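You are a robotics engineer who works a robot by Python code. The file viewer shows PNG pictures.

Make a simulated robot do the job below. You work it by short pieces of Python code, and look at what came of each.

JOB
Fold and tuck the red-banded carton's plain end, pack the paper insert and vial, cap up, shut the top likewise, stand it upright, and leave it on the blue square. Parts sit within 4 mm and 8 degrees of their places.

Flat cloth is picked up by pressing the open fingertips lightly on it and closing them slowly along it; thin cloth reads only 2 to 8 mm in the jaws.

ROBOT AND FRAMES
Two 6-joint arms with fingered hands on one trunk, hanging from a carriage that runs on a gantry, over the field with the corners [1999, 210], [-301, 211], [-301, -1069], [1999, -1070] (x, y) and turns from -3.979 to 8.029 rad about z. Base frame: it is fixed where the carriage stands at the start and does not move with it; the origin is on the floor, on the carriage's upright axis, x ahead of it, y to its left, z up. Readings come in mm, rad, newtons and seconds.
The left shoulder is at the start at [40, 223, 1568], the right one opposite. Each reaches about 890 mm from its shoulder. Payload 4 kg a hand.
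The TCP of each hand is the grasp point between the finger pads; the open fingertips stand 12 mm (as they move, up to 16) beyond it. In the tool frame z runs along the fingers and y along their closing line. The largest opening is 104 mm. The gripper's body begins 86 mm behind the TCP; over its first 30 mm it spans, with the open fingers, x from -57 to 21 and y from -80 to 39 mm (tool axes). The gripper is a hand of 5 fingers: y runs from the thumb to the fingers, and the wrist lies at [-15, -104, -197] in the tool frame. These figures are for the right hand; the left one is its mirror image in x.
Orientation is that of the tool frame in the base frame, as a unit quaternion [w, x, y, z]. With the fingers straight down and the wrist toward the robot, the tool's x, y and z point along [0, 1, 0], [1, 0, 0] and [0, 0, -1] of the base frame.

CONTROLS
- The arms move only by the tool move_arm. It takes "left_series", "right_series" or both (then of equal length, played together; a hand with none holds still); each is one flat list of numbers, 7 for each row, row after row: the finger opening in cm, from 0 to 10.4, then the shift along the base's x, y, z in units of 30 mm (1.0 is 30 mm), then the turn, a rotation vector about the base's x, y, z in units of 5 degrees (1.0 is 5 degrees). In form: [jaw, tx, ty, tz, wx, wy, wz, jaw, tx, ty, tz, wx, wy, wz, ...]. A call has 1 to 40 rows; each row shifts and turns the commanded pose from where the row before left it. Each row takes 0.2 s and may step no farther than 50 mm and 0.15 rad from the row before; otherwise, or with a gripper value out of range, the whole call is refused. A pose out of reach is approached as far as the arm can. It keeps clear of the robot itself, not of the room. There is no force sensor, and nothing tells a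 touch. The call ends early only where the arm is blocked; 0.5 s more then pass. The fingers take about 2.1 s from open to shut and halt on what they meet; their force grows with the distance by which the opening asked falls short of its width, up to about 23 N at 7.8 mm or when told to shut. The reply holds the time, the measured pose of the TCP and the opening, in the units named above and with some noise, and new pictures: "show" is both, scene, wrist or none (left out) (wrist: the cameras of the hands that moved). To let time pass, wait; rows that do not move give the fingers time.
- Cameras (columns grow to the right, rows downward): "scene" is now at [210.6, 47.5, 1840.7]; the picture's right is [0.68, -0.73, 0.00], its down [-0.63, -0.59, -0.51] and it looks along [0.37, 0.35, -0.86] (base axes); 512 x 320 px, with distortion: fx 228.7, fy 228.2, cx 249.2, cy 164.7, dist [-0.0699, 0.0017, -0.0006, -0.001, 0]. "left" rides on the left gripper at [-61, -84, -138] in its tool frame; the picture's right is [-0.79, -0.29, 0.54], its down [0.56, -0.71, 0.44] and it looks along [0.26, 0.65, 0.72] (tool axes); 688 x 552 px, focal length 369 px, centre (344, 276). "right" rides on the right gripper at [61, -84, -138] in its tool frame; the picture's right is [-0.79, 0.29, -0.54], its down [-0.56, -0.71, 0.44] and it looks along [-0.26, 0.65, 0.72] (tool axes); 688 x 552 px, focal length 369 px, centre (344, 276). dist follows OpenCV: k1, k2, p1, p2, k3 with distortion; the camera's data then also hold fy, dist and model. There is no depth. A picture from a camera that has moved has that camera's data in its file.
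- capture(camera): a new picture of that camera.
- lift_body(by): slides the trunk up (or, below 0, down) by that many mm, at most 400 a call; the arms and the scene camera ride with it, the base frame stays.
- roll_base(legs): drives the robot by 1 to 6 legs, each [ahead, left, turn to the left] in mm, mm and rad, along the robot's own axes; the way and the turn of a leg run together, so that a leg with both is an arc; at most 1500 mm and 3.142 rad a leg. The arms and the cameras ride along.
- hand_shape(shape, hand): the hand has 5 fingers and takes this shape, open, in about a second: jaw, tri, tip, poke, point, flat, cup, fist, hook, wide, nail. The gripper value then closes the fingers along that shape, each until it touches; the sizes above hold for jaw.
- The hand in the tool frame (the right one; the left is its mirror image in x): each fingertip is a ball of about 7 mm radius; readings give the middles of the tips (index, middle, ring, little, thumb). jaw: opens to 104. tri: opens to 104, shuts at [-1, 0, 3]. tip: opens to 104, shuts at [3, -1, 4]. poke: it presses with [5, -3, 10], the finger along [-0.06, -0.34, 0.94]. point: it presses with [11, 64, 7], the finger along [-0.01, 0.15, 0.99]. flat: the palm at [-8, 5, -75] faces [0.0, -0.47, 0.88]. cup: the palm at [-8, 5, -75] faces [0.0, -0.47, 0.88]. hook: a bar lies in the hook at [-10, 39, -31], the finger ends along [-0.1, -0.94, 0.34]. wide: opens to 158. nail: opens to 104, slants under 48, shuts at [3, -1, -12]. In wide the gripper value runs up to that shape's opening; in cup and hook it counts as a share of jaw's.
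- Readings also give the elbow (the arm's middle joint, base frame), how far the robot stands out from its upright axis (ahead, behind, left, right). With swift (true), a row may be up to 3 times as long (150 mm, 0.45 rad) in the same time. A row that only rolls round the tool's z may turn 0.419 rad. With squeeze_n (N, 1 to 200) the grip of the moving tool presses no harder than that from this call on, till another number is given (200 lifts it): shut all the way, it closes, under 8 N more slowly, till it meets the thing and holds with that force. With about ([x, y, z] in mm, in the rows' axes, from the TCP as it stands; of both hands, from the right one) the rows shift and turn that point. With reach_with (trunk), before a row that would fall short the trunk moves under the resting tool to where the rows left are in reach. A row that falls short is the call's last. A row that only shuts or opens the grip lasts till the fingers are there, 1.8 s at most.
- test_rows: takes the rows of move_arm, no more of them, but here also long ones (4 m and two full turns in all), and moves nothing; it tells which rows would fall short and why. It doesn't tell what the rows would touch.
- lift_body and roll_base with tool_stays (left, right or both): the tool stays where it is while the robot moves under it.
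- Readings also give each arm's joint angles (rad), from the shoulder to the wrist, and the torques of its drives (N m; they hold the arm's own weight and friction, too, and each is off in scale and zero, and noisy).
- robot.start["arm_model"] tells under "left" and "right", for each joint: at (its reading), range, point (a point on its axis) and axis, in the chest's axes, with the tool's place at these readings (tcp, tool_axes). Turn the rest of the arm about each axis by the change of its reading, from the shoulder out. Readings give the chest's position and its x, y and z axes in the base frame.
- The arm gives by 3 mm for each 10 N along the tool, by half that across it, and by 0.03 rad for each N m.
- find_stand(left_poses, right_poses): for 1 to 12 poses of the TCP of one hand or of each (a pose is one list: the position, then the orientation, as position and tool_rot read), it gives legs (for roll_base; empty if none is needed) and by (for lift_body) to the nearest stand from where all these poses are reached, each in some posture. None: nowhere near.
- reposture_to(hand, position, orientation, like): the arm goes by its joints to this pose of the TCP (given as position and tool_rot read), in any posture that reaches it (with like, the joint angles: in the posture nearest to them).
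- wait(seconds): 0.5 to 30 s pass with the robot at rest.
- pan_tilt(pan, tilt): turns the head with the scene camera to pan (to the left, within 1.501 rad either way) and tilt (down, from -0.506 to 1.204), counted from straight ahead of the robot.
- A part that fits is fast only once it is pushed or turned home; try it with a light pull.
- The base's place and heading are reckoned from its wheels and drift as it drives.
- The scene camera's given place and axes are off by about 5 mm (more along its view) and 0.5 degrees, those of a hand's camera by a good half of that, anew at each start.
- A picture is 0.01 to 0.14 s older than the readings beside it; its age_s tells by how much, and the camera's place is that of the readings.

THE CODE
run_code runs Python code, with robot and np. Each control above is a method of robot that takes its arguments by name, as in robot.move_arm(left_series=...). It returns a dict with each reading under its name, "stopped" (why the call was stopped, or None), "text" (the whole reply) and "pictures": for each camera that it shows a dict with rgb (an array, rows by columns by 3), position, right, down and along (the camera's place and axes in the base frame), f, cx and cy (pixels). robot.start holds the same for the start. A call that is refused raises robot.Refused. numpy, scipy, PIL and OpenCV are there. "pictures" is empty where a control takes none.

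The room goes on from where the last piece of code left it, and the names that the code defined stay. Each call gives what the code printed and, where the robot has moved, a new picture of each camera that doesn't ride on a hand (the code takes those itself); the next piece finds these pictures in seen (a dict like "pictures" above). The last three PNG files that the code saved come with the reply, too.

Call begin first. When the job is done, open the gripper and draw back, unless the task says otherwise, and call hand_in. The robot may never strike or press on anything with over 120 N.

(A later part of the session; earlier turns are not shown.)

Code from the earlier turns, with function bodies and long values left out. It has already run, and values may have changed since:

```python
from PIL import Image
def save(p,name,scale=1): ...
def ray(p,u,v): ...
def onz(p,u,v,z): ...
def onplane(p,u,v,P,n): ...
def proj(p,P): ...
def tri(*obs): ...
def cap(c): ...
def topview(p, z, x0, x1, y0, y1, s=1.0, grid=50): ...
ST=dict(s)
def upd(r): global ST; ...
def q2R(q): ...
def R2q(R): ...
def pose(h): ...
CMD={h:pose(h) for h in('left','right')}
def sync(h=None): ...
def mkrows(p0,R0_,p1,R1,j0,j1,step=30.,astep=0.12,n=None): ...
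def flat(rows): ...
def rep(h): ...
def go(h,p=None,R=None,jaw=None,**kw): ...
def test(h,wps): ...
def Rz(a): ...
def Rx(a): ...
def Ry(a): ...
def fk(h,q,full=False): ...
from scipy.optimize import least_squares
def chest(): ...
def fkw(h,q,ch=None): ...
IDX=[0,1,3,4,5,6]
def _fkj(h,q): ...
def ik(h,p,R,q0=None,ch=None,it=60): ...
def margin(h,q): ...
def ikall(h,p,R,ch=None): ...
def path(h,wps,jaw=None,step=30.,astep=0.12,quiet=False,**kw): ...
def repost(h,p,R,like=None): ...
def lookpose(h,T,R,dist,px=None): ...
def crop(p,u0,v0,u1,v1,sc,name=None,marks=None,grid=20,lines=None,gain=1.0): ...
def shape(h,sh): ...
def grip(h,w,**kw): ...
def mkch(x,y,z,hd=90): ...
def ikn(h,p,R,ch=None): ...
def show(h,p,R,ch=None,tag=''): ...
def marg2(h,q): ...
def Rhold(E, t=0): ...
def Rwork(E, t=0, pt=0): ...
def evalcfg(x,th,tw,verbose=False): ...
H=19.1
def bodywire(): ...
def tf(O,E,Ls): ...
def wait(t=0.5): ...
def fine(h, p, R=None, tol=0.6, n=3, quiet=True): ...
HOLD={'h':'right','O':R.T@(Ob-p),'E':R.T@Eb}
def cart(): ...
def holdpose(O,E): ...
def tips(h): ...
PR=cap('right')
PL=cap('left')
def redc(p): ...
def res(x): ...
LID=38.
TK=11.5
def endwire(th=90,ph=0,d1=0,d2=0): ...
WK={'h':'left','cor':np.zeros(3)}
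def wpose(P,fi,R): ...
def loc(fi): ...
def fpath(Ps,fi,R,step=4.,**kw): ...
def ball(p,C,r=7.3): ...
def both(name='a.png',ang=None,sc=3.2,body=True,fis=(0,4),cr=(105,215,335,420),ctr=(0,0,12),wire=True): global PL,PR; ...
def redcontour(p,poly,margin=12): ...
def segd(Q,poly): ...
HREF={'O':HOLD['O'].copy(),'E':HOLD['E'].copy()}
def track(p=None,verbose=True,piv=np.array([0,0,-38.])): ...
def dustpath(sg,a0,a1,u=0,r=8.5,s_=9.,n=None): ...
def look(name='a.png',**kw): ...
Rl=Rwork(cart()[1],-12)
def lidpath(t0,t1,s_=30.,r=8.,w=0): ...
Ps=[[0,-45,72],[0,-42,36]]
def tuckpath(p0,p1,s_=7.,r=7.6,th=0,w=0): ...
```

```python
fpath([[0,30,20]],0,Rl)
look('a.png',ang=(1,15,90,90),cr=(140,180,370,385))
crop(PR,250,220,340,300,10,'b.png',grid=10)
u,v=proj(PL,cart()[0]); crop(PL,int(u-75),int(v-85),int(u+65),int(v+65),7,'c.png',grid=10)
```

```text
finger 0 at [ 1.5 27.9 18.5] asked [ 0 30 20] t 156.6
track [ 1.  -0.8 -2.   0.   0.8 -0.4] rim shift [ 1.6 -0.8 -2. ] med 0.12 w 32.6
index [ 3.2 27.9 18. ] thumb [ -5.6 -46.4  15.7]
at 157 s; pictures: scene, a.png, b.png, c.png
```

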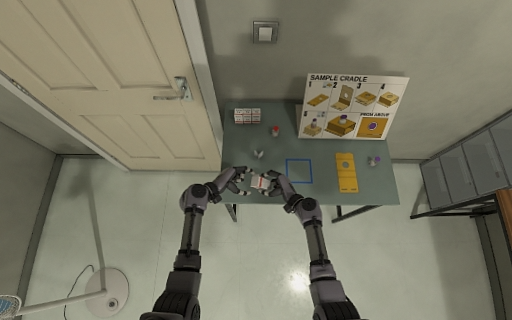

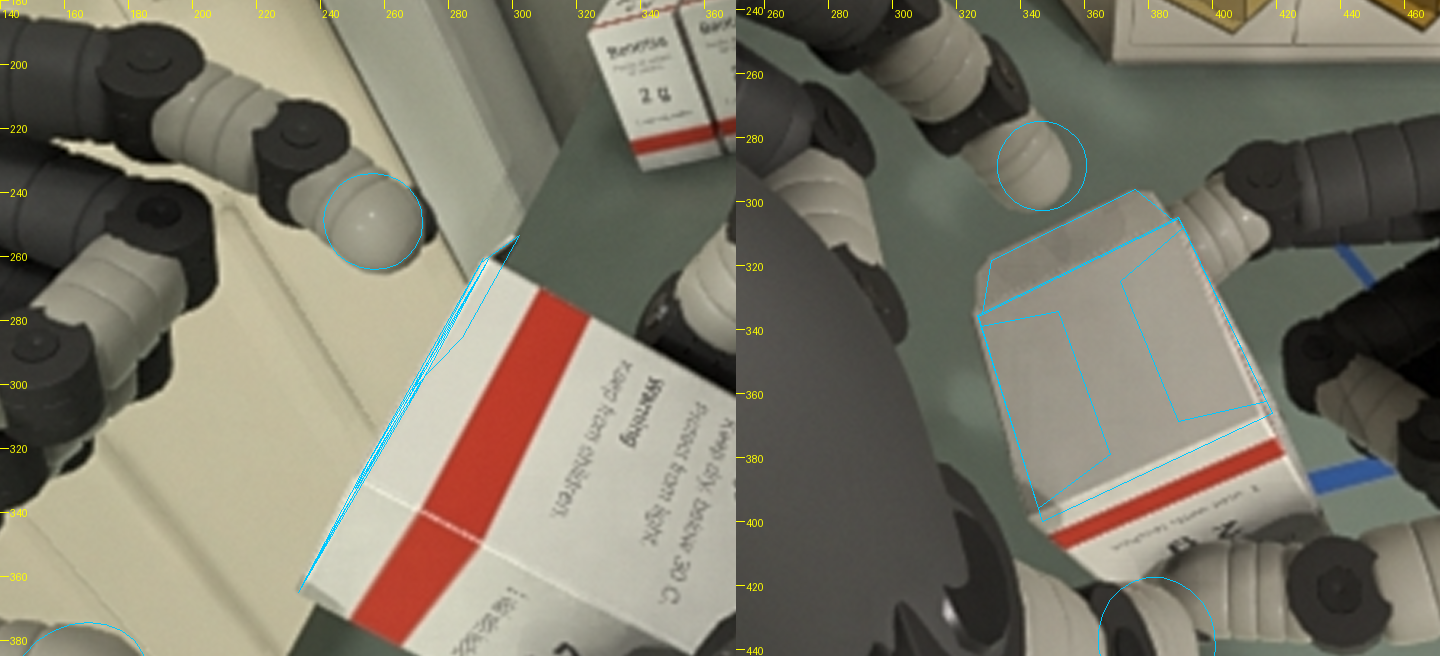

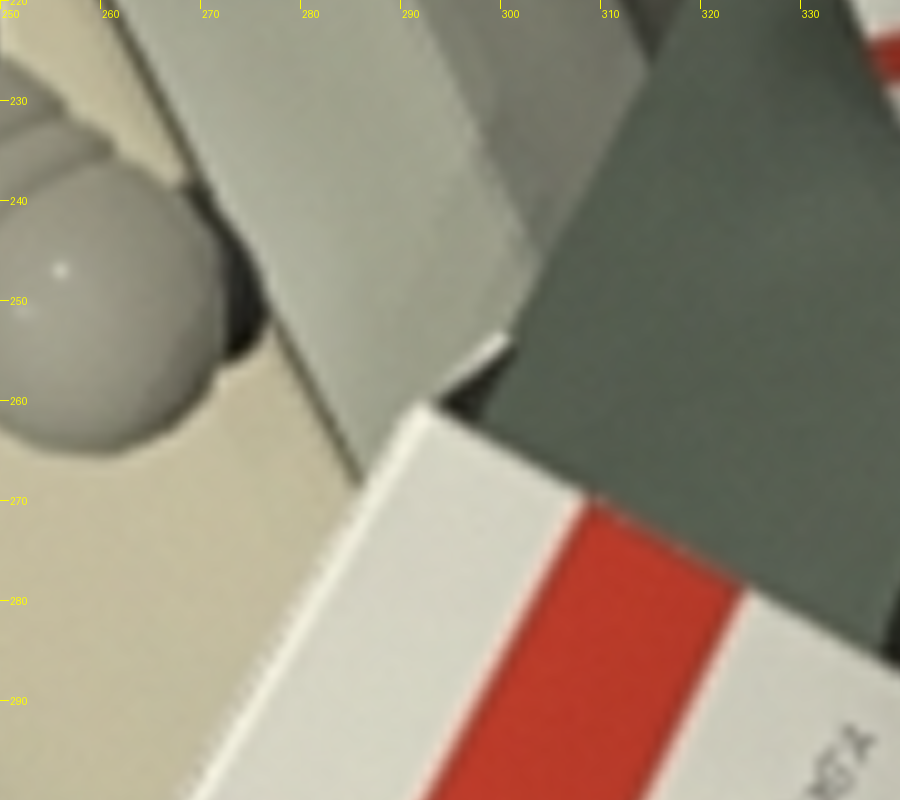

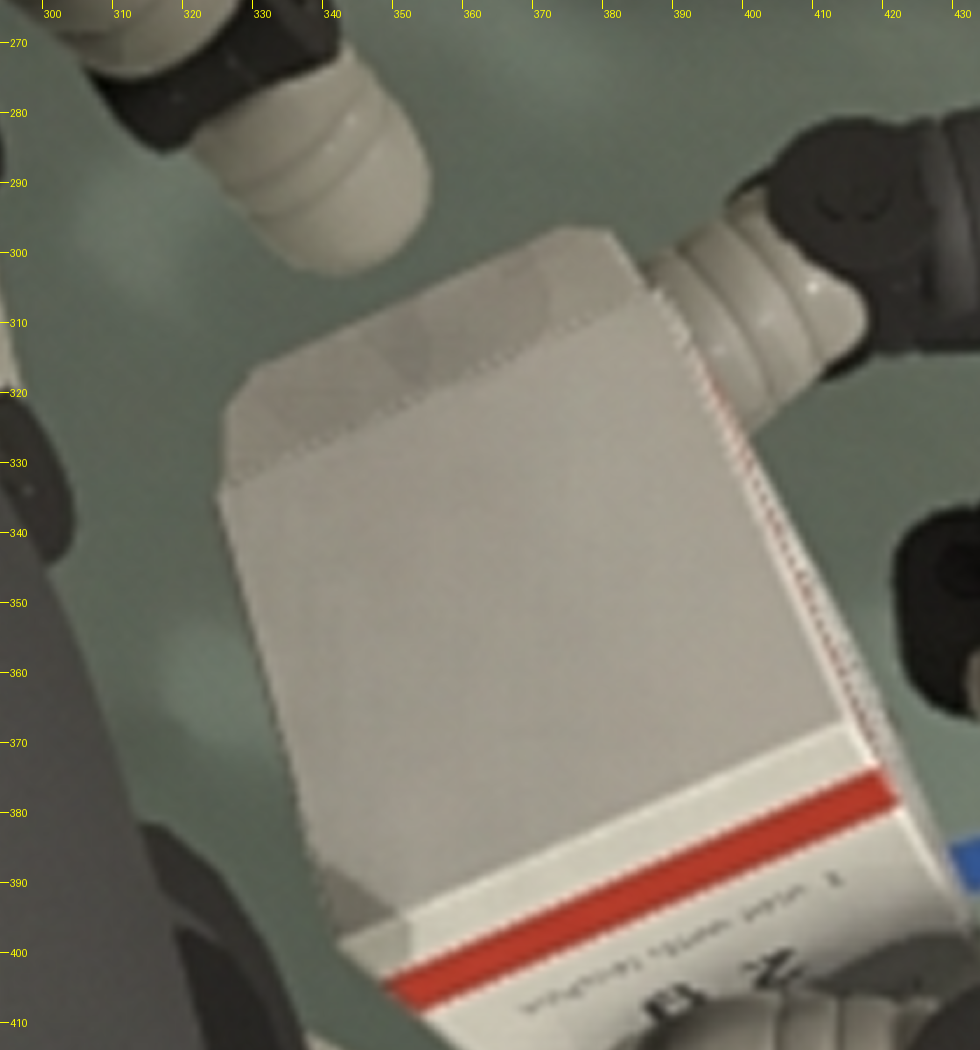

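```python
def ffine(P,fi,R,tol=0.7,n=3):
    h=WK['h']
    for i in range(n):
        e=np.array(P,float)-loc(fi)
        if np.linalg.norm(e)<tol: break
        go(h,CMD[h][0]+cart()[1]@e,R,quiet=True); wait(0.5)
    print('fine',loc(fi).round(1))
def frel(ds,step=3.,fi=0):
    h=WK['h']; E=cart()[1]; p=CMD[h][0].copy(); wps=[]
    for d in ds: p=p+E@np.array(d,float); wps.append((p,None))
    path(h,wps,step=step,quiet=True); print('at',loc(fi).round(1))
fpath([[1,33,10]],0,Rl); wait(0.5); ffine([1,32,10],0,Rl)
frel([[0,0,-6]]); look('a.png',ang=(1,25,90,90),cr=(180,190,370,385))
frel([[0,0,-4]]); look('b.png',ang=(1,40,90,90),cr=(180,190,370,385))
```

```text
finger 0 at [ 2.9 30.   9.2] asked [ 1 33 10] t 157.9
fine [ 0.7 32.4 10.1]
at [ 0.1 32.5  2.8]
track [ 0.7 -0.5 -2.   0.1  0.6 -1.1] rim shift [ 1.1 -0.5 -2. ] med 0.12 w 32.6
index [ 0.1 32.3  2.9] thumb [ -7.5 -42.2   0.5]
at [ 0.6 32.7  2.3]
track [ 0.6 -0.6 -2.3 -0.4  0.3 -1.2] rim shift [ 0.8 -0.3 -2.3] med 0.11 w 32.6
index [ 0.7 32.2  2.9] thumb [ -7.  -42.2  -0.3]
at 164 s; pictures: scene, a.png, b.png
```

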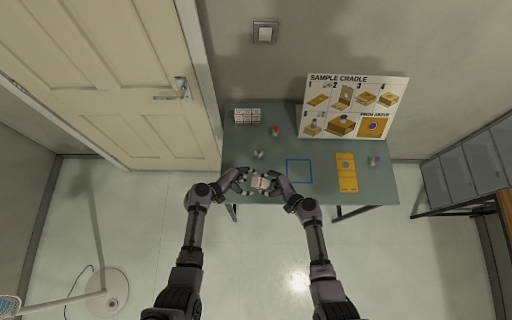

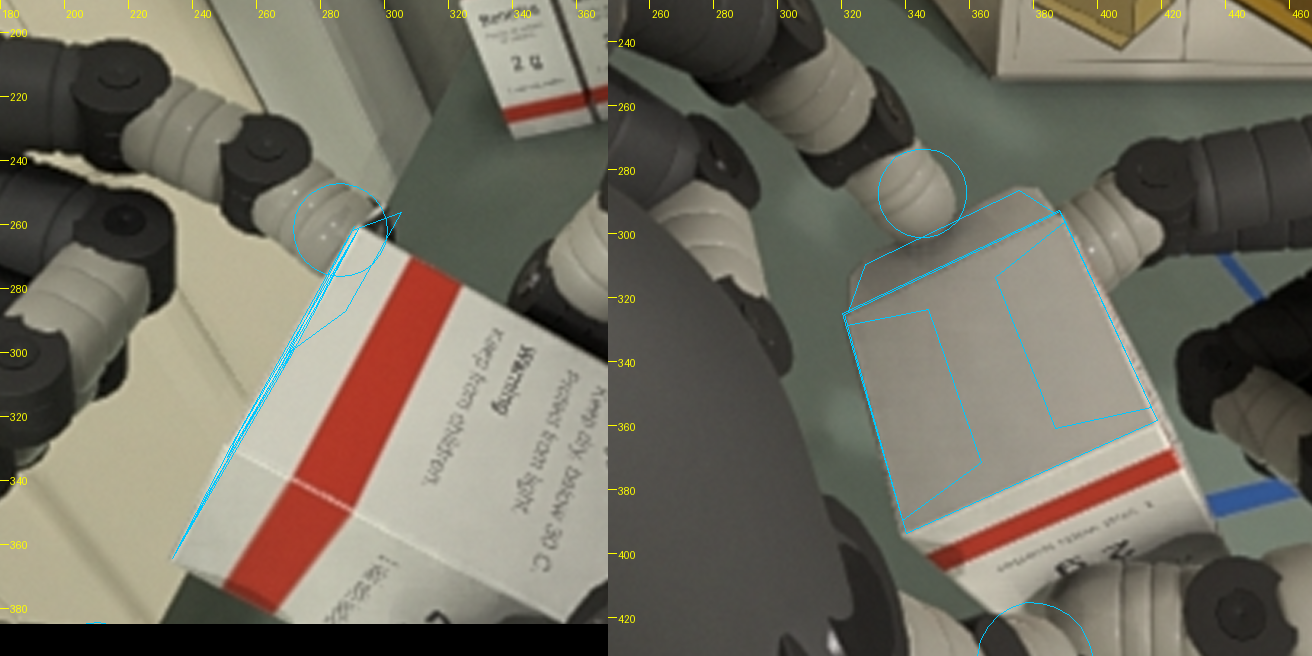

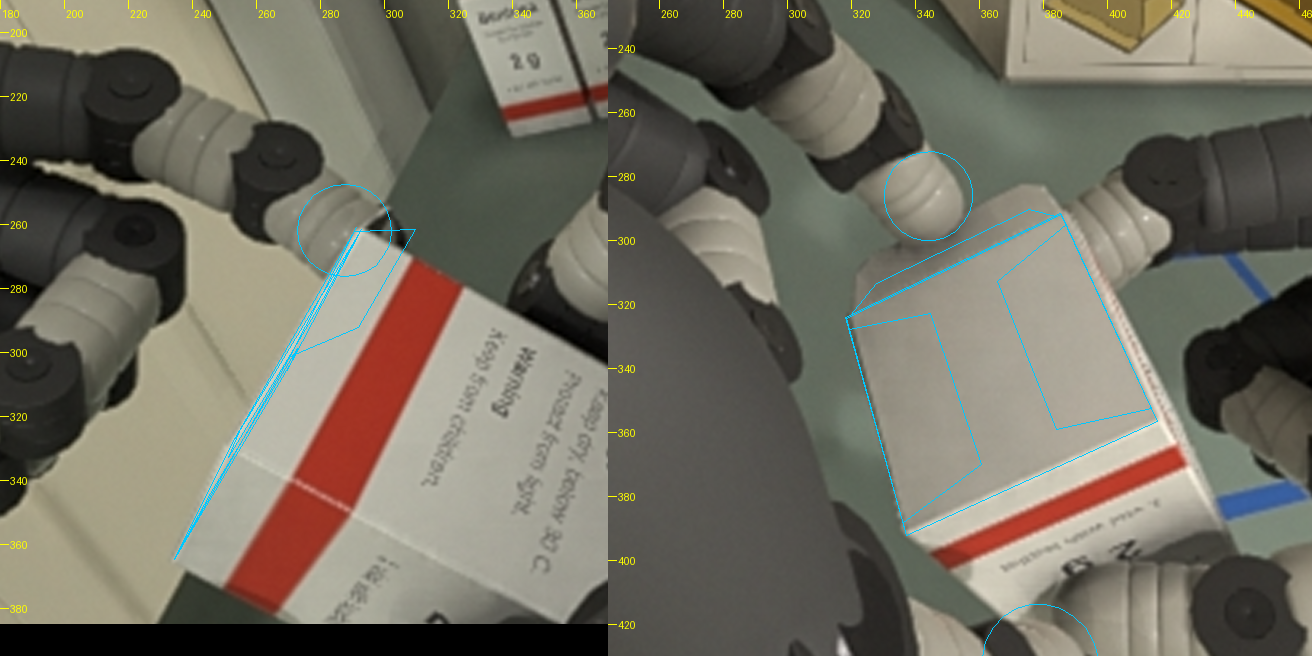

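```python
def torq(n=4):
    a={'left':[],'right':[]}
    for i in range(n):
        wait(0.5)
        for h in a: a[h].append(ST[h+'_joint torques'])
    return {h:np.mean(a[h],0) for h in a},{h:np.std(a[h],0) for h in a}
def force(h,dt,P):
    q=np.array(ST[h+'_joint angles']); c,C=chest(); p,R,J=_fkj(h,q)
    ax=(J[3:]/300).T; Jp=J[:3].T+np.cross(ax,C.T@(P-c)-p)
    W=np.array([1,1,1,3,3,5.]); f=np.linalg.lstsq(Jp/1000*W[:,None],dt[IDX]*W,rcond=None)[0]
    return C@f
T1,sd=torq(); print(T1,sd); rep('left');rep('right'); print(ST['left_fingertips'][0]); Pc=tips('left')[0]
frel([[0,0,8]])
T0,_=torq(); print(T0); rep('left');rep('right'); print(ST['left_fingertips'][0])
E=cart()[1]
for h in('left','right'): print(h,T1[h]-T0[h],'force by hand (local)',E.T@force(h,T1[h]-T0[h],Pc))
look('a.png',ang=(1,15,90,90),cr=(180,190,370,385))
```

```text
{'left': array([ 9.185, -3.54 ,  0.24 ,  6.312,  0.328, -0.205, -0.005]), 'right': array([ 8.66 , -2.683,  0.203,  7.855,  0.72 ,  0.045,  0.005])} {'left': array([0.414, 0.169, 0.039, 0.176, 0.035, 0.046, 0.021]), 'right': array([0.288, 0.108, 0.1  , 0.091, 0.034, 0.029, 0.035])}
left pos [461.5  39.6 935.2] err [ 0.356 -1.547 -0.767] aerr [0.3 0.2 0.1] w 62.8 t 165.8
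right pos [496.5  44.  913. ] err [ 0.034 -0.388  0.92 ] aerr [-0.1 -0.  -0.2] w 32.6 t 165.8
[-9.3, 37.4, 4.5]
at [ 1.3 31.3  6.5]
{'left': array([10.26 , -3.067,  0.26 ,  6.997,  0.45 ,  0.112,  0.028]), 'right': array([ 7.723, -1.942,  0.158,  7.15 ,  0.425,  0.128, -0.053])}
left pos [457.5  39.7 941.2] err [ 1.817 -1.708 -0.607] aerr [ 0.2  0.2 -0. ] w 60.9 t 168.7
right pos [496.2  44.2 913.3] err [-0.266 -0.188  1.22 ] aerr [-0. -0. -0.] w 32.6 t 168.7
[-9.3, 36.3, 4.4]
left [-1.075 -0.473 -0.02  -0.685 -0.122 -0.318 -0.033] force by hand (local) [ 0.057 -0.574 -1.865]
right [ 0.938 -0.74   0.045  0.705  0.295 -0.082  0.058] force by hand (local) [0.437 0.353 1.678]
track [ 0.7 -0.7 -2.1  0.2  0.6 -1. ] rim shift [ 1.1 -0.8 -2.1] med 0.13 w 32.6
index [ 0.9 32.2  6.3] thumb [ -7.1 -41.8   4.9]
at 169 s; pictures: scene, a.png
```

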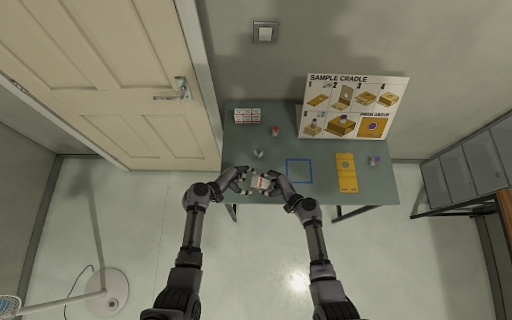

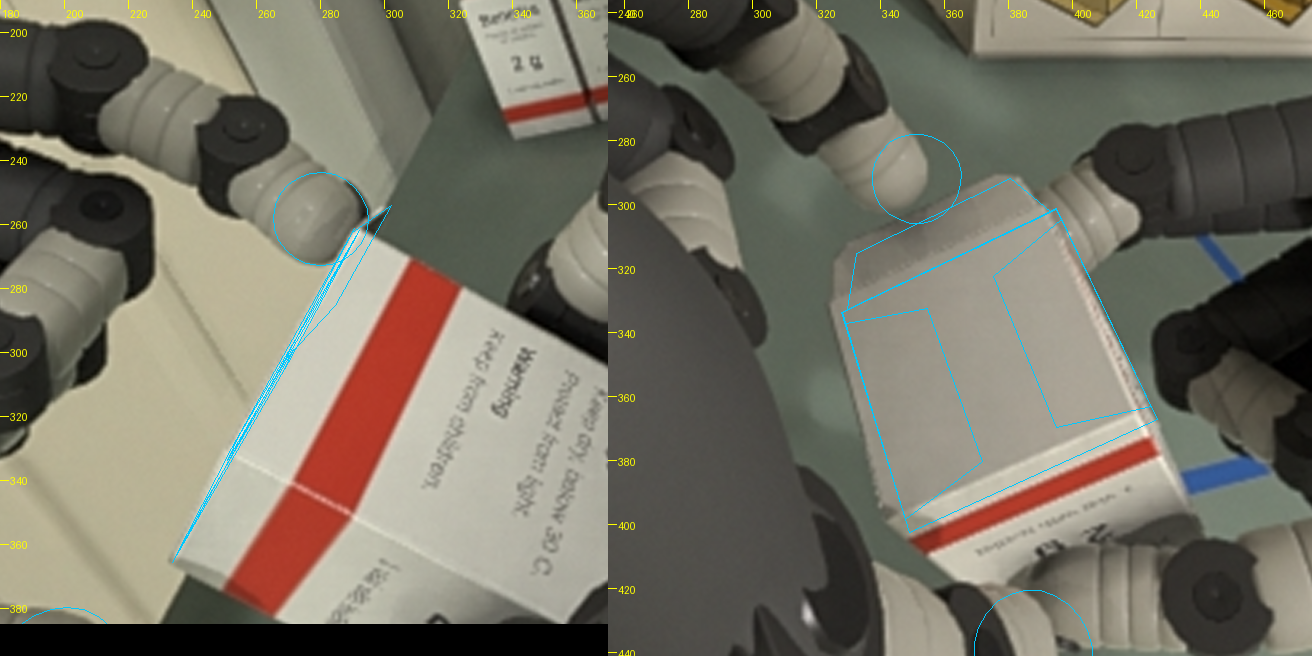

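```python
def fnow(n=2):
    T,_=torq(n); E=cart()[1]; P=tips(WK['h'])[0]
    a=E.T@force(WK['h'],T[WK['h']]-T0[WK['h']],P); b=-E.T@force(HOLD['h'],T[HOLD['h']]-T0[HOLD['h']],P)
    print('F work',a.round(1),'F hold',b.round(1)); return a,b
frel([[0,-2,0]])
ims=[]
for d in ([0,0,-7],[0,0,-2.5],[0,0,-2.5]):
    frel([d]); a,b=fnow(); look('t.png',ang=(1,15,90,90),cr=(220,210,340,310),sc=3.2); ims.append(Image.open('t.png').copy())
    if np.linalg.norm(b)>5: break
for i,im in enumerate(ims): im.save('s%d.png'%i)
```

```text
at [ 1.1 29.   7. ]
at [ 0.6 29.5  0.9]
F work [ 0.1 -0.6 -1.1] F hold [ 0.1 -0.1 -1.4]
track [ 0.8 -0.7 -2.5 -0.3  1.5 -1.3] rim shift [ 1.8 -0.5 -2.5] med 0.12 w 32.6
index [-0.6 29.1  1.6] thumb [ -7.8 -44.8  -0.6]
at [ 0.6 30.   1.3]
F work [ 0.  -0.3 -3.3] F hold [ 0.3 -0.3 -3. ]
track [ 0.7 -0.7 -2.8 -1.6  1.3 -1. ] rim shift [ 1.6  0.3 -2.8] med 0.12 w 32.6
index [ 0.6 29.9  2.1] thumb [ -6.8 -43.8  -2.3]
at [-1.1 30.6  1.4]
F work [ 0.  -0.9 -3.4] F hold [-0.4 -0.5 -3.2]
track [ 1.1 -0.9 -3.5 -3.7  2.5  0.4] rim shift [ 2.7  1.6 -3.6] med 0.11 w 33.0
index [-0.9 30.2  3.2] thumb [-10.  -43.9  -5.1]
at 177 s; pictures: scene, s0.png, s1.png, s2.png
```

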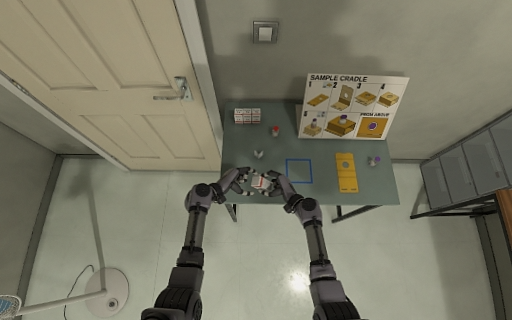

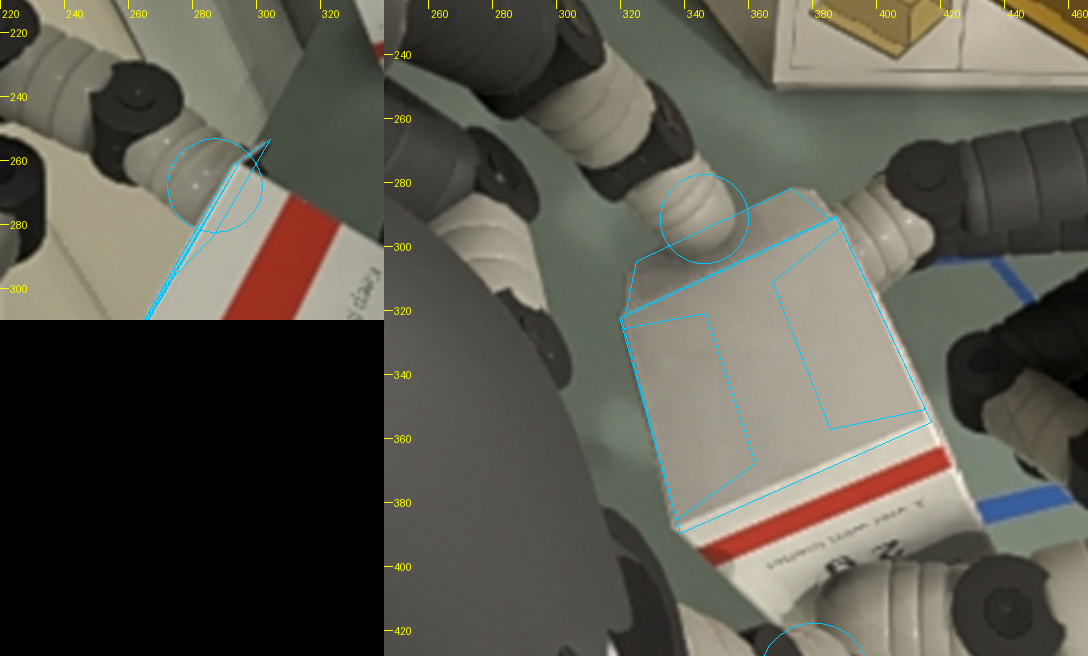

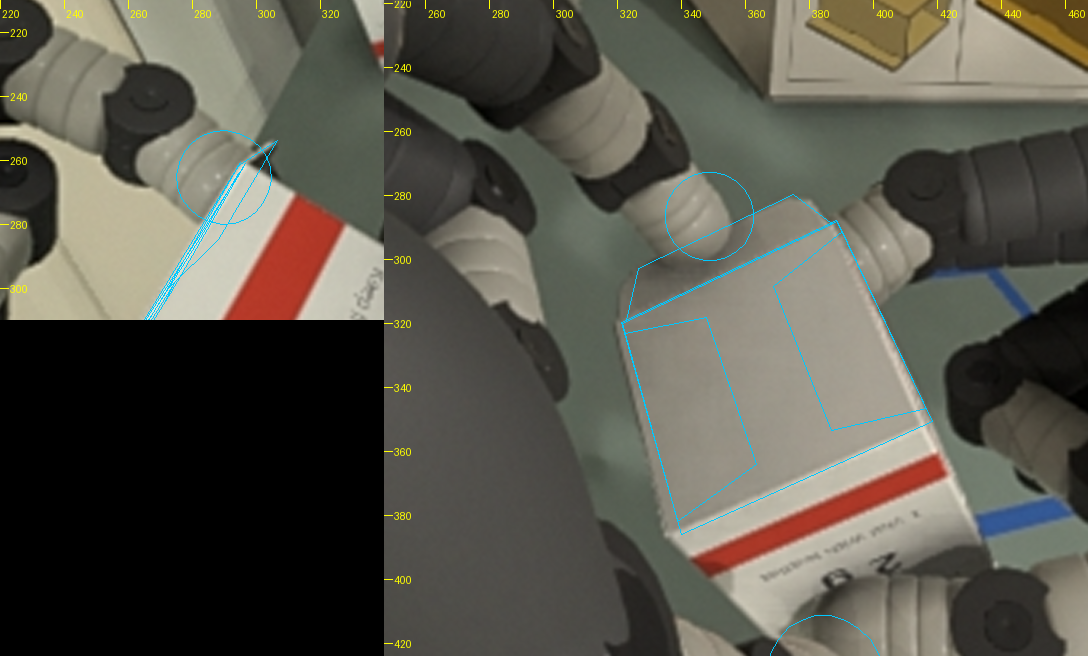

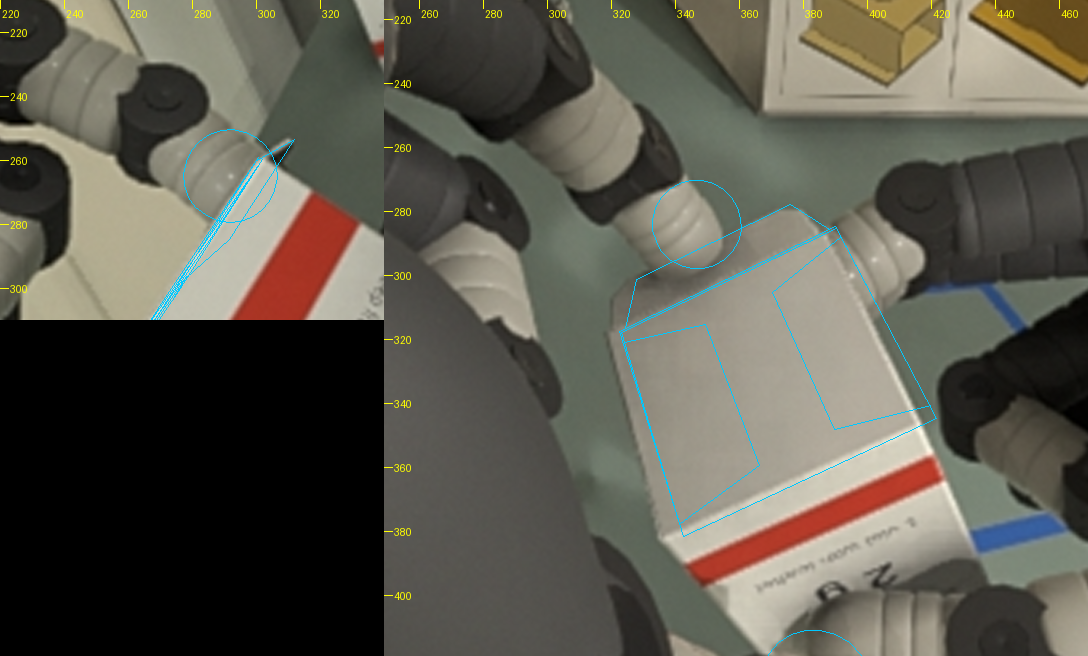

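```python
frel([[0,0,14]]); look('a.png',ang=(1,15,90,90),cr=(200,190,370,385))
Rl2=Rwork(cart()[1],-12,-15)
print('tool z in local',cart()[1].T@Rl2[:,2])
Ps=[[0,44,12],[0,44,-10],[0,35,-10],[0,33,10]]
print(test('left',[(wpose(P,0,Rl2),Rl2) for P in Ps]))
```

```text
at [-0.  26.2 12.8]
track [ 1.  -0.4 -3.3 -2.   3.4 -0.3] rim shift [ 3.2  0.9 -3.4] med 0.1 w 32.7
index [-1.  27.4 12.1] thumb [ -9.8 -45.3   7.6]
tool z in local [ 0.201 -0.259 -0.945]
every row is in reach
left fingertips at the last pose, as now bent (base frame): [[472.0, 76.0, 952.0], [410.0, 58.0, 972.0], [393.0, 60.0, 965.0], [378.0, 61.0, 956.0], [440.0, 8.0, 953.0]]
at 178 s; pictures: scene, a.png
```

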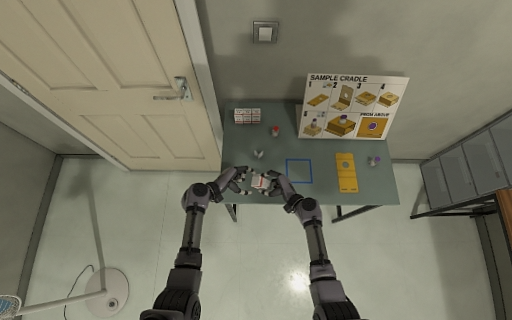

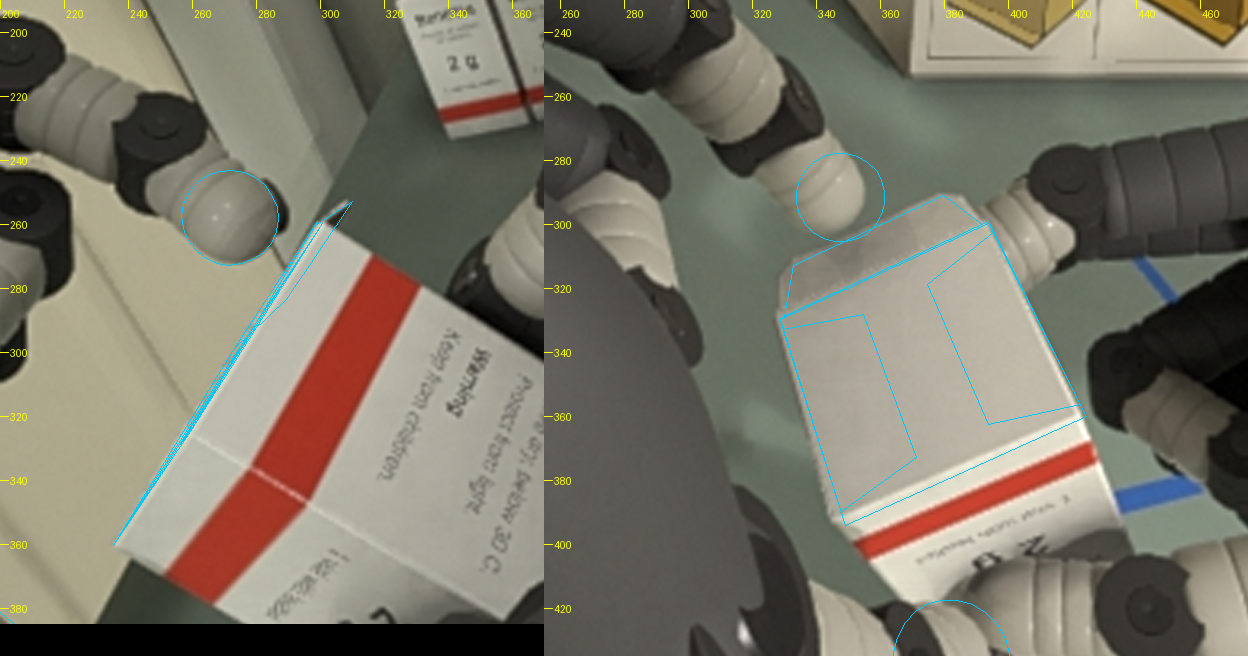

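```python
def rebase(): HREF['O']=HOLD['O'].copy(); HREF['E']=HOLD['E'].copy()
rebase()
fpath([[0,45,12],[0,45,-9]],0,Rl2,step=5); wait(0.5); ffine([0,43,-9],0,Rl2)
T0,_=torq(3)
frel([[0,-6,0]]); fnow(); look('a.png',ang=(1,15,90,90),cr=(200,190,370,385))
frel([[0,-2,3],[0,-1,3],[0,0,3]]); fnow(); look('b.png',ang=(8,15,90,90),cr=(200,190,370,385))
```

```text
finger 0 at [  1.8  43.9 -10.1] asked [ 0 45 -9] t 180.8
fine [-0.9 42.9 -8.5]
at [-0.9 36.3 -9.9]
F work [-0.1 -0.2  0.1] F hold [ 0.1 -0.1 -0. ]
track [ 0.5 -0.2  0.2 -0.2 -1.9 -0.4] rim shift [-0.8 -0.1  0.2] med 0.09 w 33.2
index [-0.8 36.6 -9.9] thumb [-12.4 -33.7   7.8]
at [-0.7 33.  -2.4]
F work [-0.3 -0.4  0.1] F hold [ 0.4 -0.3 -0.1]
track [ 0.2 -0.3  0.5 -0.9 -0.2 -0.5] rim shift [0.  0.3 0.5] med 0.09 w 31.6
index [-1.6 32.6 -2.3] thumb [-13.6 -38.   14.2]
at 191 s; pictures: scene, a.png, b.png
```

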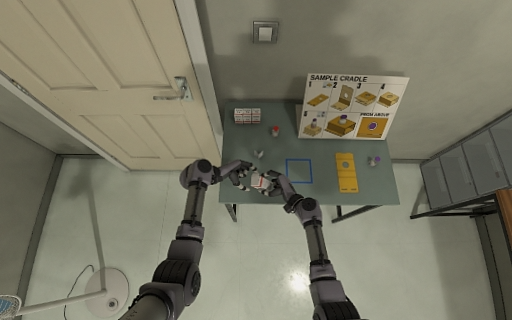

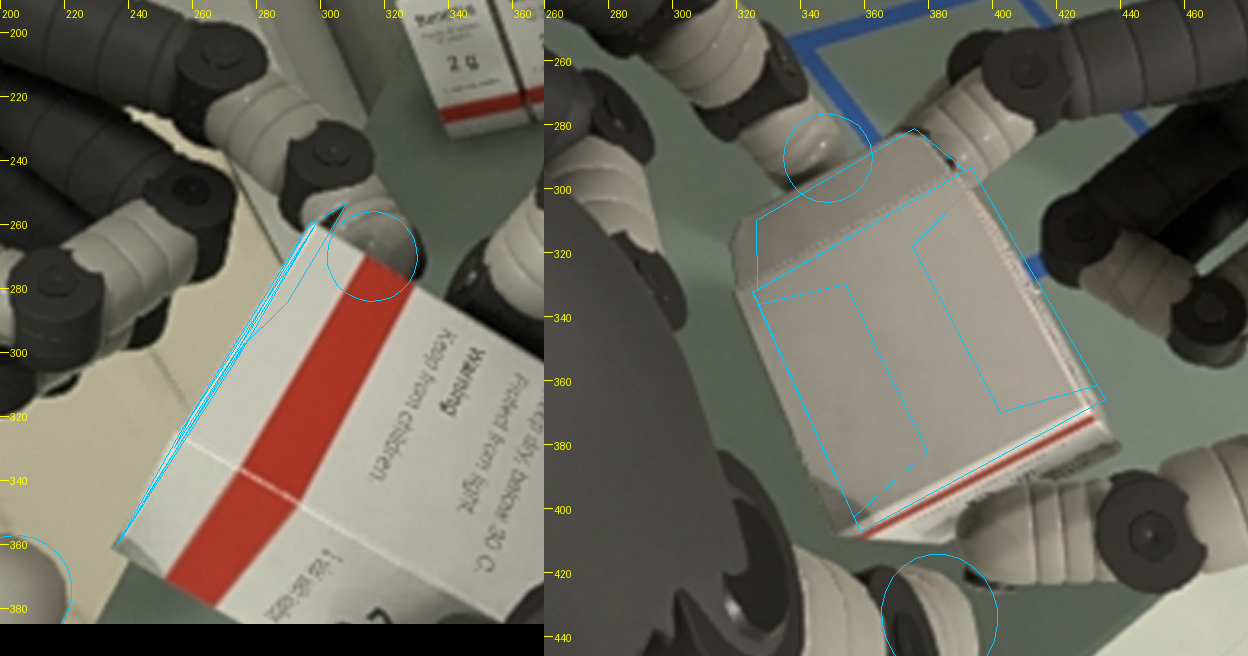

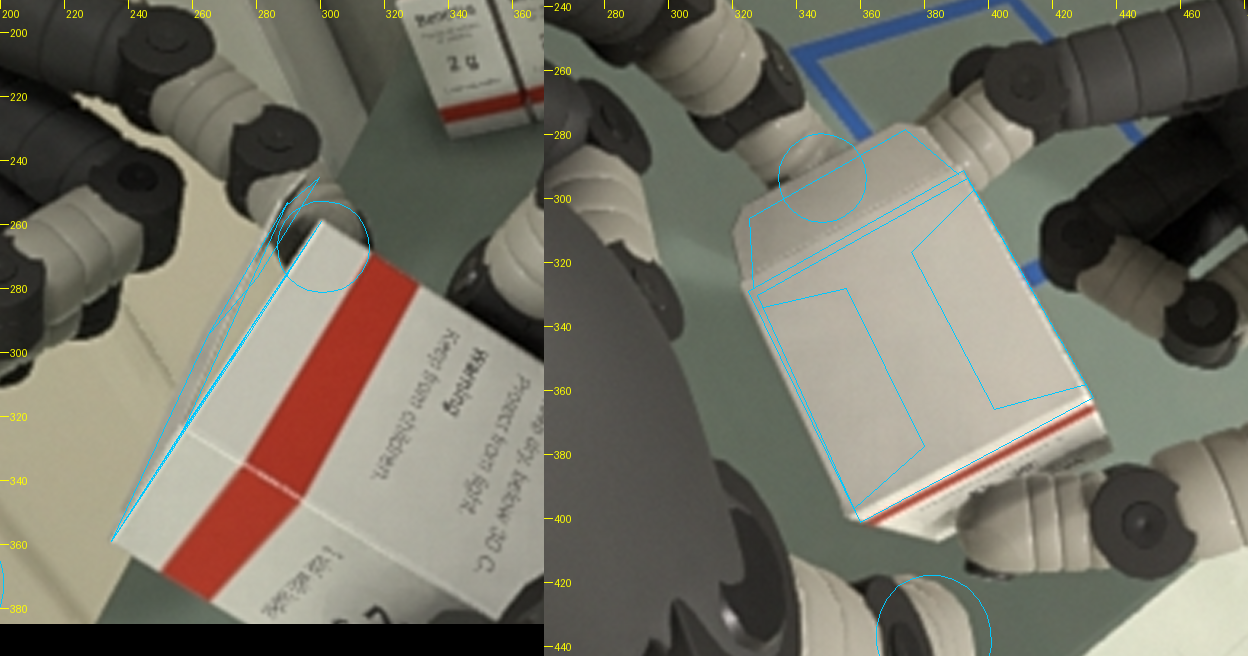

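```python
def pol(r,b,w=0): return [w,-H+r*np.cos(np.radians(b)),0.5+r*np.sin(np.radians(b))]
fpath([pol(51.5,b) for b in range(5,46,8)],0,Rl2)
look('a.png',ang=(55,15,90,90),cr=(140,180,340,385))
fpath([pol(58,40),pol(66,42),pol(66,52)],0,Rl2)
look('b.png',ang=(55,15,90,90),cr=(140,180,340,385),ctr=(0,0,30))
```

```text
finger 0 at [-1.1 15.8 36.5] asked [ 0.  17.3 36.9] t 194.1
track [ 0.4 -0.2  0.   0.1  0.3 -0.1] rim shift [ 0.6 -0.2  0. ] med 0.09 w 32.6
index [-0.  17.1 37. ] thumb [-12.8 -53.1  54.7]
finger 0 at [ 2.1 19.3 52.2] asked [ 0.  21.5 52.5] t 196.4
track [ 0.5 -0.   0.2 -0.2 -1.3 -0.5] rim shift [-0.4  0.1  0.2] med 0.09 w 33.5
index [ 4.3 19.  52.1] thumb [ -7.4 -51.4  69.7]
at 197 s; pictures: scene, a.png, b.png
```

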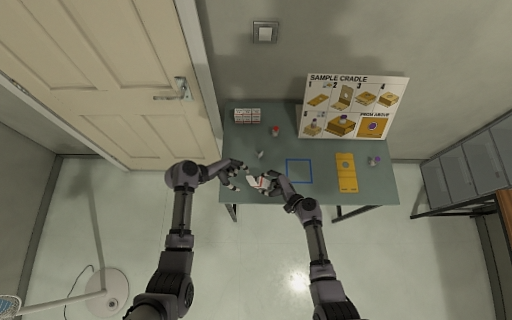

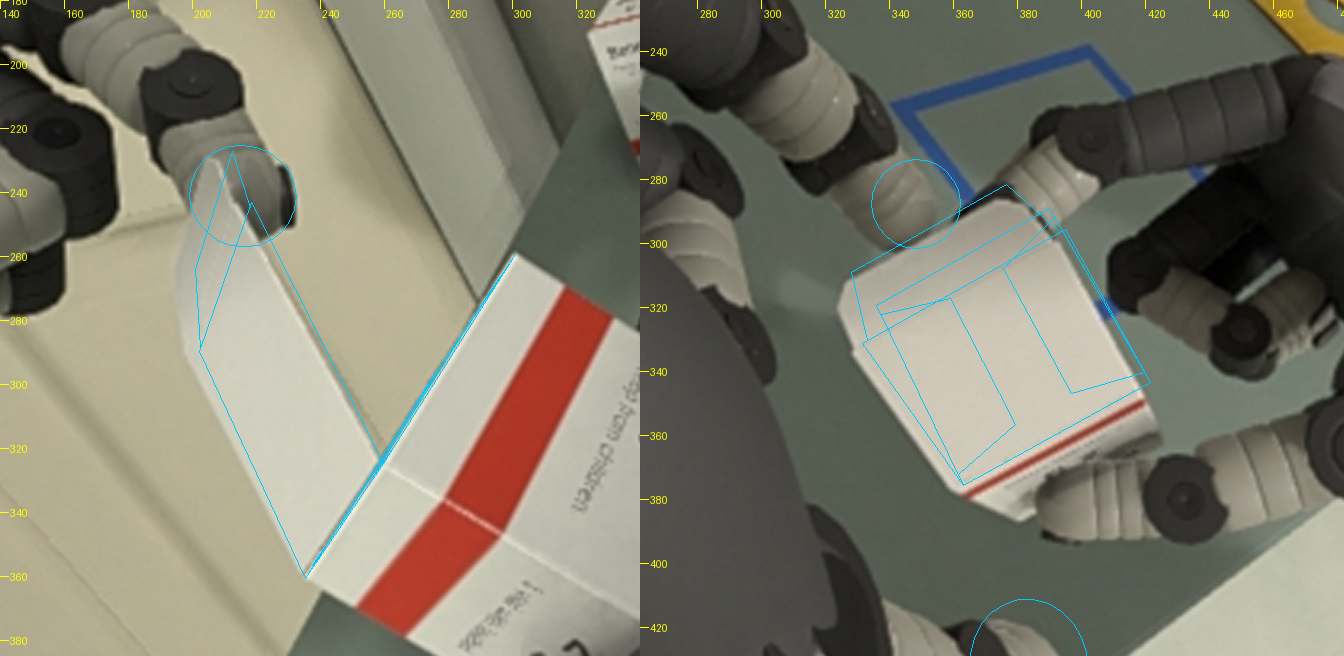

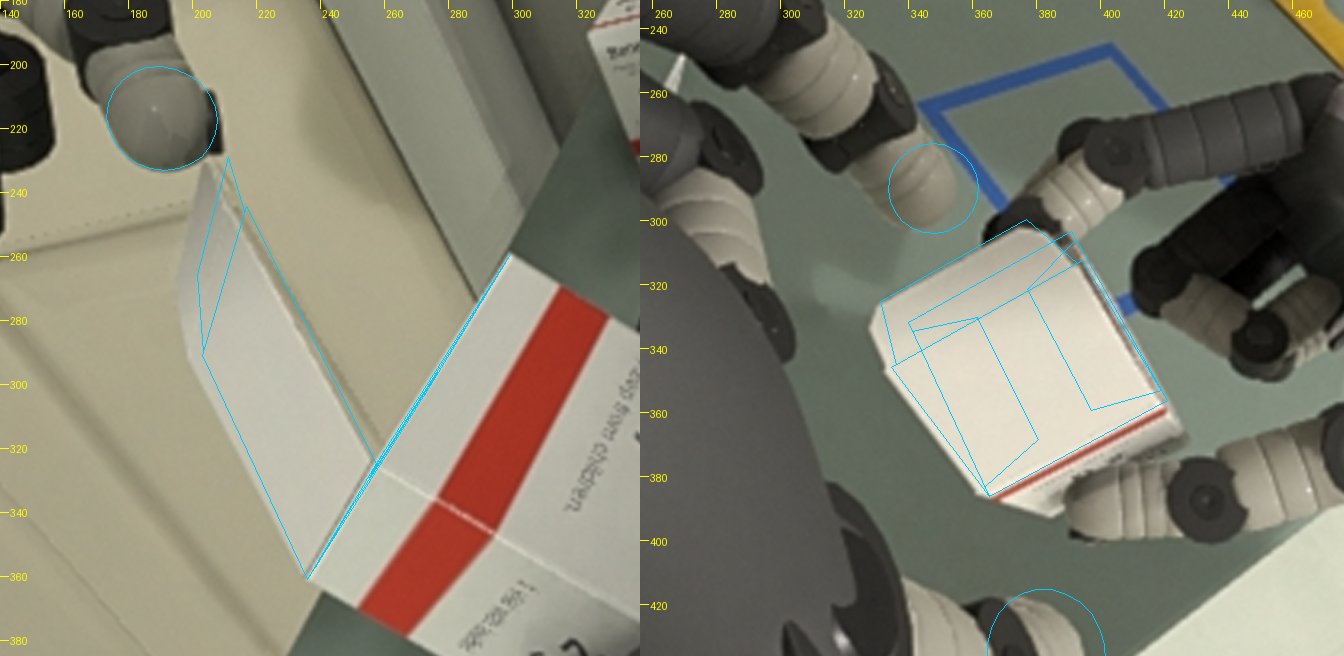

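```python
crop(PR,180,215,280,315,10,'a.png',grid=10,gain=1.1)
def ue(p,u,v,w):
    O,E=cart(); X=onplane(p,u,v,O+E[:,0]*w,E[:,0]); return (E.T@(X-O))[1:]
```

```text
at 197 s; pictures: a.png
```

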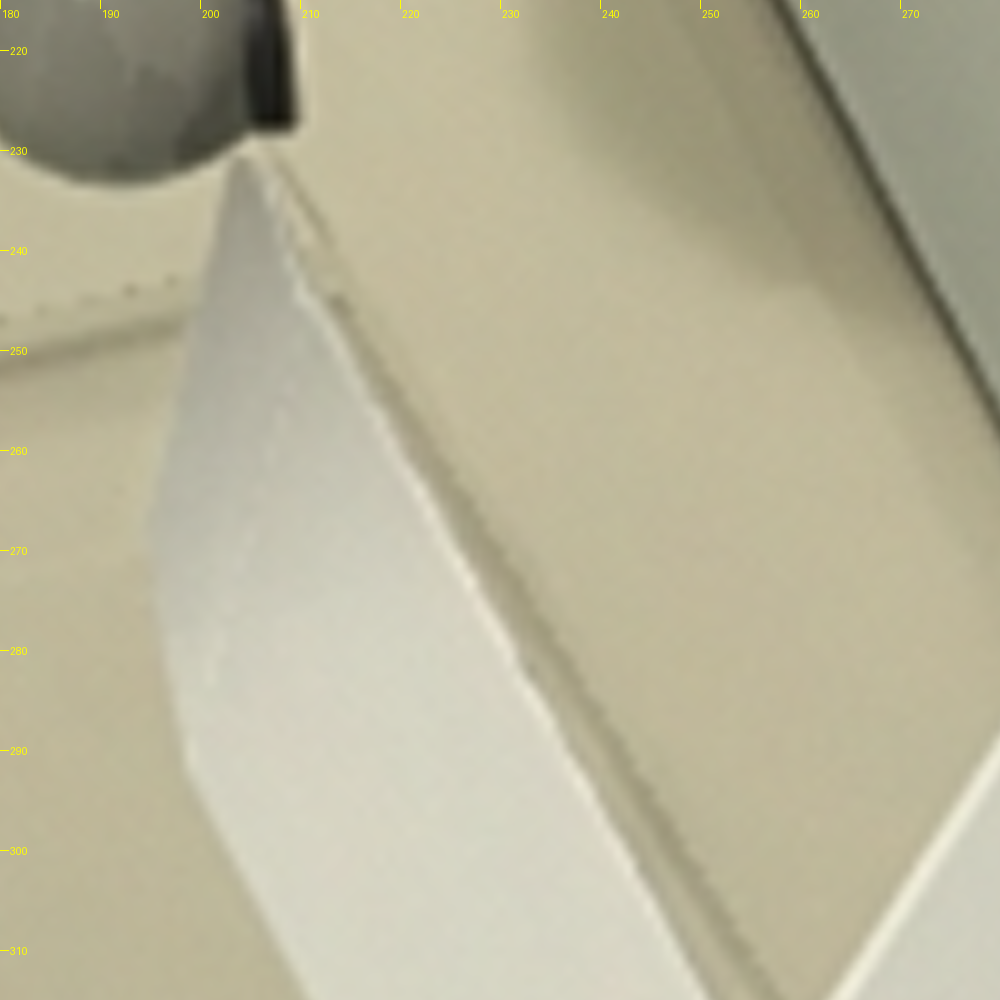

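```python
def angs(p,cs,ts):
    # cs, ts: lists of (u,v,w)
    def f(x):
        t=np.radians(x[0]);q=np.radians(x[0]-x[1]); c=np.array([-H+LID*np.cos(t),0.5+LID*np.sin(t)]); tp=c+TK*np.array([np.cos(q),np.sin(q)])
        O,E=cart(); r=[proj(p,O+E@[w,*c])-[u,v] for u,v,w in cs]+[proj(p,O+E@[w,*tp])-[u,v] for u,v,w in ts]
        return np.concatenate(r)
    o=min((least_squares(f,x0) for x0 in([50,20],[30,90])),key=lambda o:o.cost)
    print('theta,phi',o.x.round(1),'res',o.fun.round(1)); 
    print('crease',[ue(p,*c).round(1) for c in cs],'tip',[ue(p,*c).round(1) for c in ts]); return o.x
angs(PR,[(211,245,18.5),(199,292.5,-18.5)],[(204,230.5,14.3),(194.5,267,-14.3)])
```

```text
theta,phi [57.9 13.3] res [-0.   0.8 -0.5 -1.3 -0.4 -1.1  0.4 -0.8]
crease [array([ 1.4, 32.9]), array([ 0.6, 32.1])] tip [array([ 8.9, 40.3]), array([ 8.8, 40.6])]
at 197 s; pictures: none, as the robot has not moved
```

```python
ffine(pol(60,55.3),0,Rl2,tol=0.5,n=4)
T0,_=torq(3)
dirn=-np.array([0,np.cos(np.radians(55)),np.sin(np.radians(55))])
for i,d in enumerate((5,2.5,2.5)):
    frel([dirn*d],step=2); a,b=fnow(); look('s%d.png'%i,ang=(58,13,90,90),cr=(150,190,300,370),ctr=(0,0,30),body=False)
    if np.linalg.norm(b)>3.5: break
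```

```text
fine [ 2.2 15.  49.1]
at [-0.4 12.6 45.8]
F work [ 0.1  0.2 -0.6] F hold [ 0.3 -0.2 -0.2]
track [ 0.2 -0.   0.3  0.  -0.3 -0.2] rim shift [ 0.  -0.   0.3] med 0.08 w 32.0
index [-1.5 12.7 45.7] thumb [-14.  -57.5  63.4]
at [-1.4 11.  44.2]
F work [ 0.1  0.1 -0.5] F hold [ 0.3 -0.2 -0.1]
track [ 0.3 -0.1  0.2  0.  -2.1 -0.7] rim shift [-1.1 -0.1  0.2] med 0.08 w 32.6
index [ 1.  10.9 44. ] thumb [-10.3 -59.5  61.9]
at [ 1.6 10.3 41.3]
F work [ 0.1 -0.  -0.6] F hold [ 0.  -0.2 -0.1]
track [ 0.3 -0.2  0.2  0.1 -2.4 -0.9] rim shift [-1.3 -0.2  0.1] med 0.09 w 32.6
index [ 2.1 10.5 41.2] thumb [ -8.6 -59.8  59.5]
at 210 s; pictures: scene, s0.png, s1.png, s2.png
```

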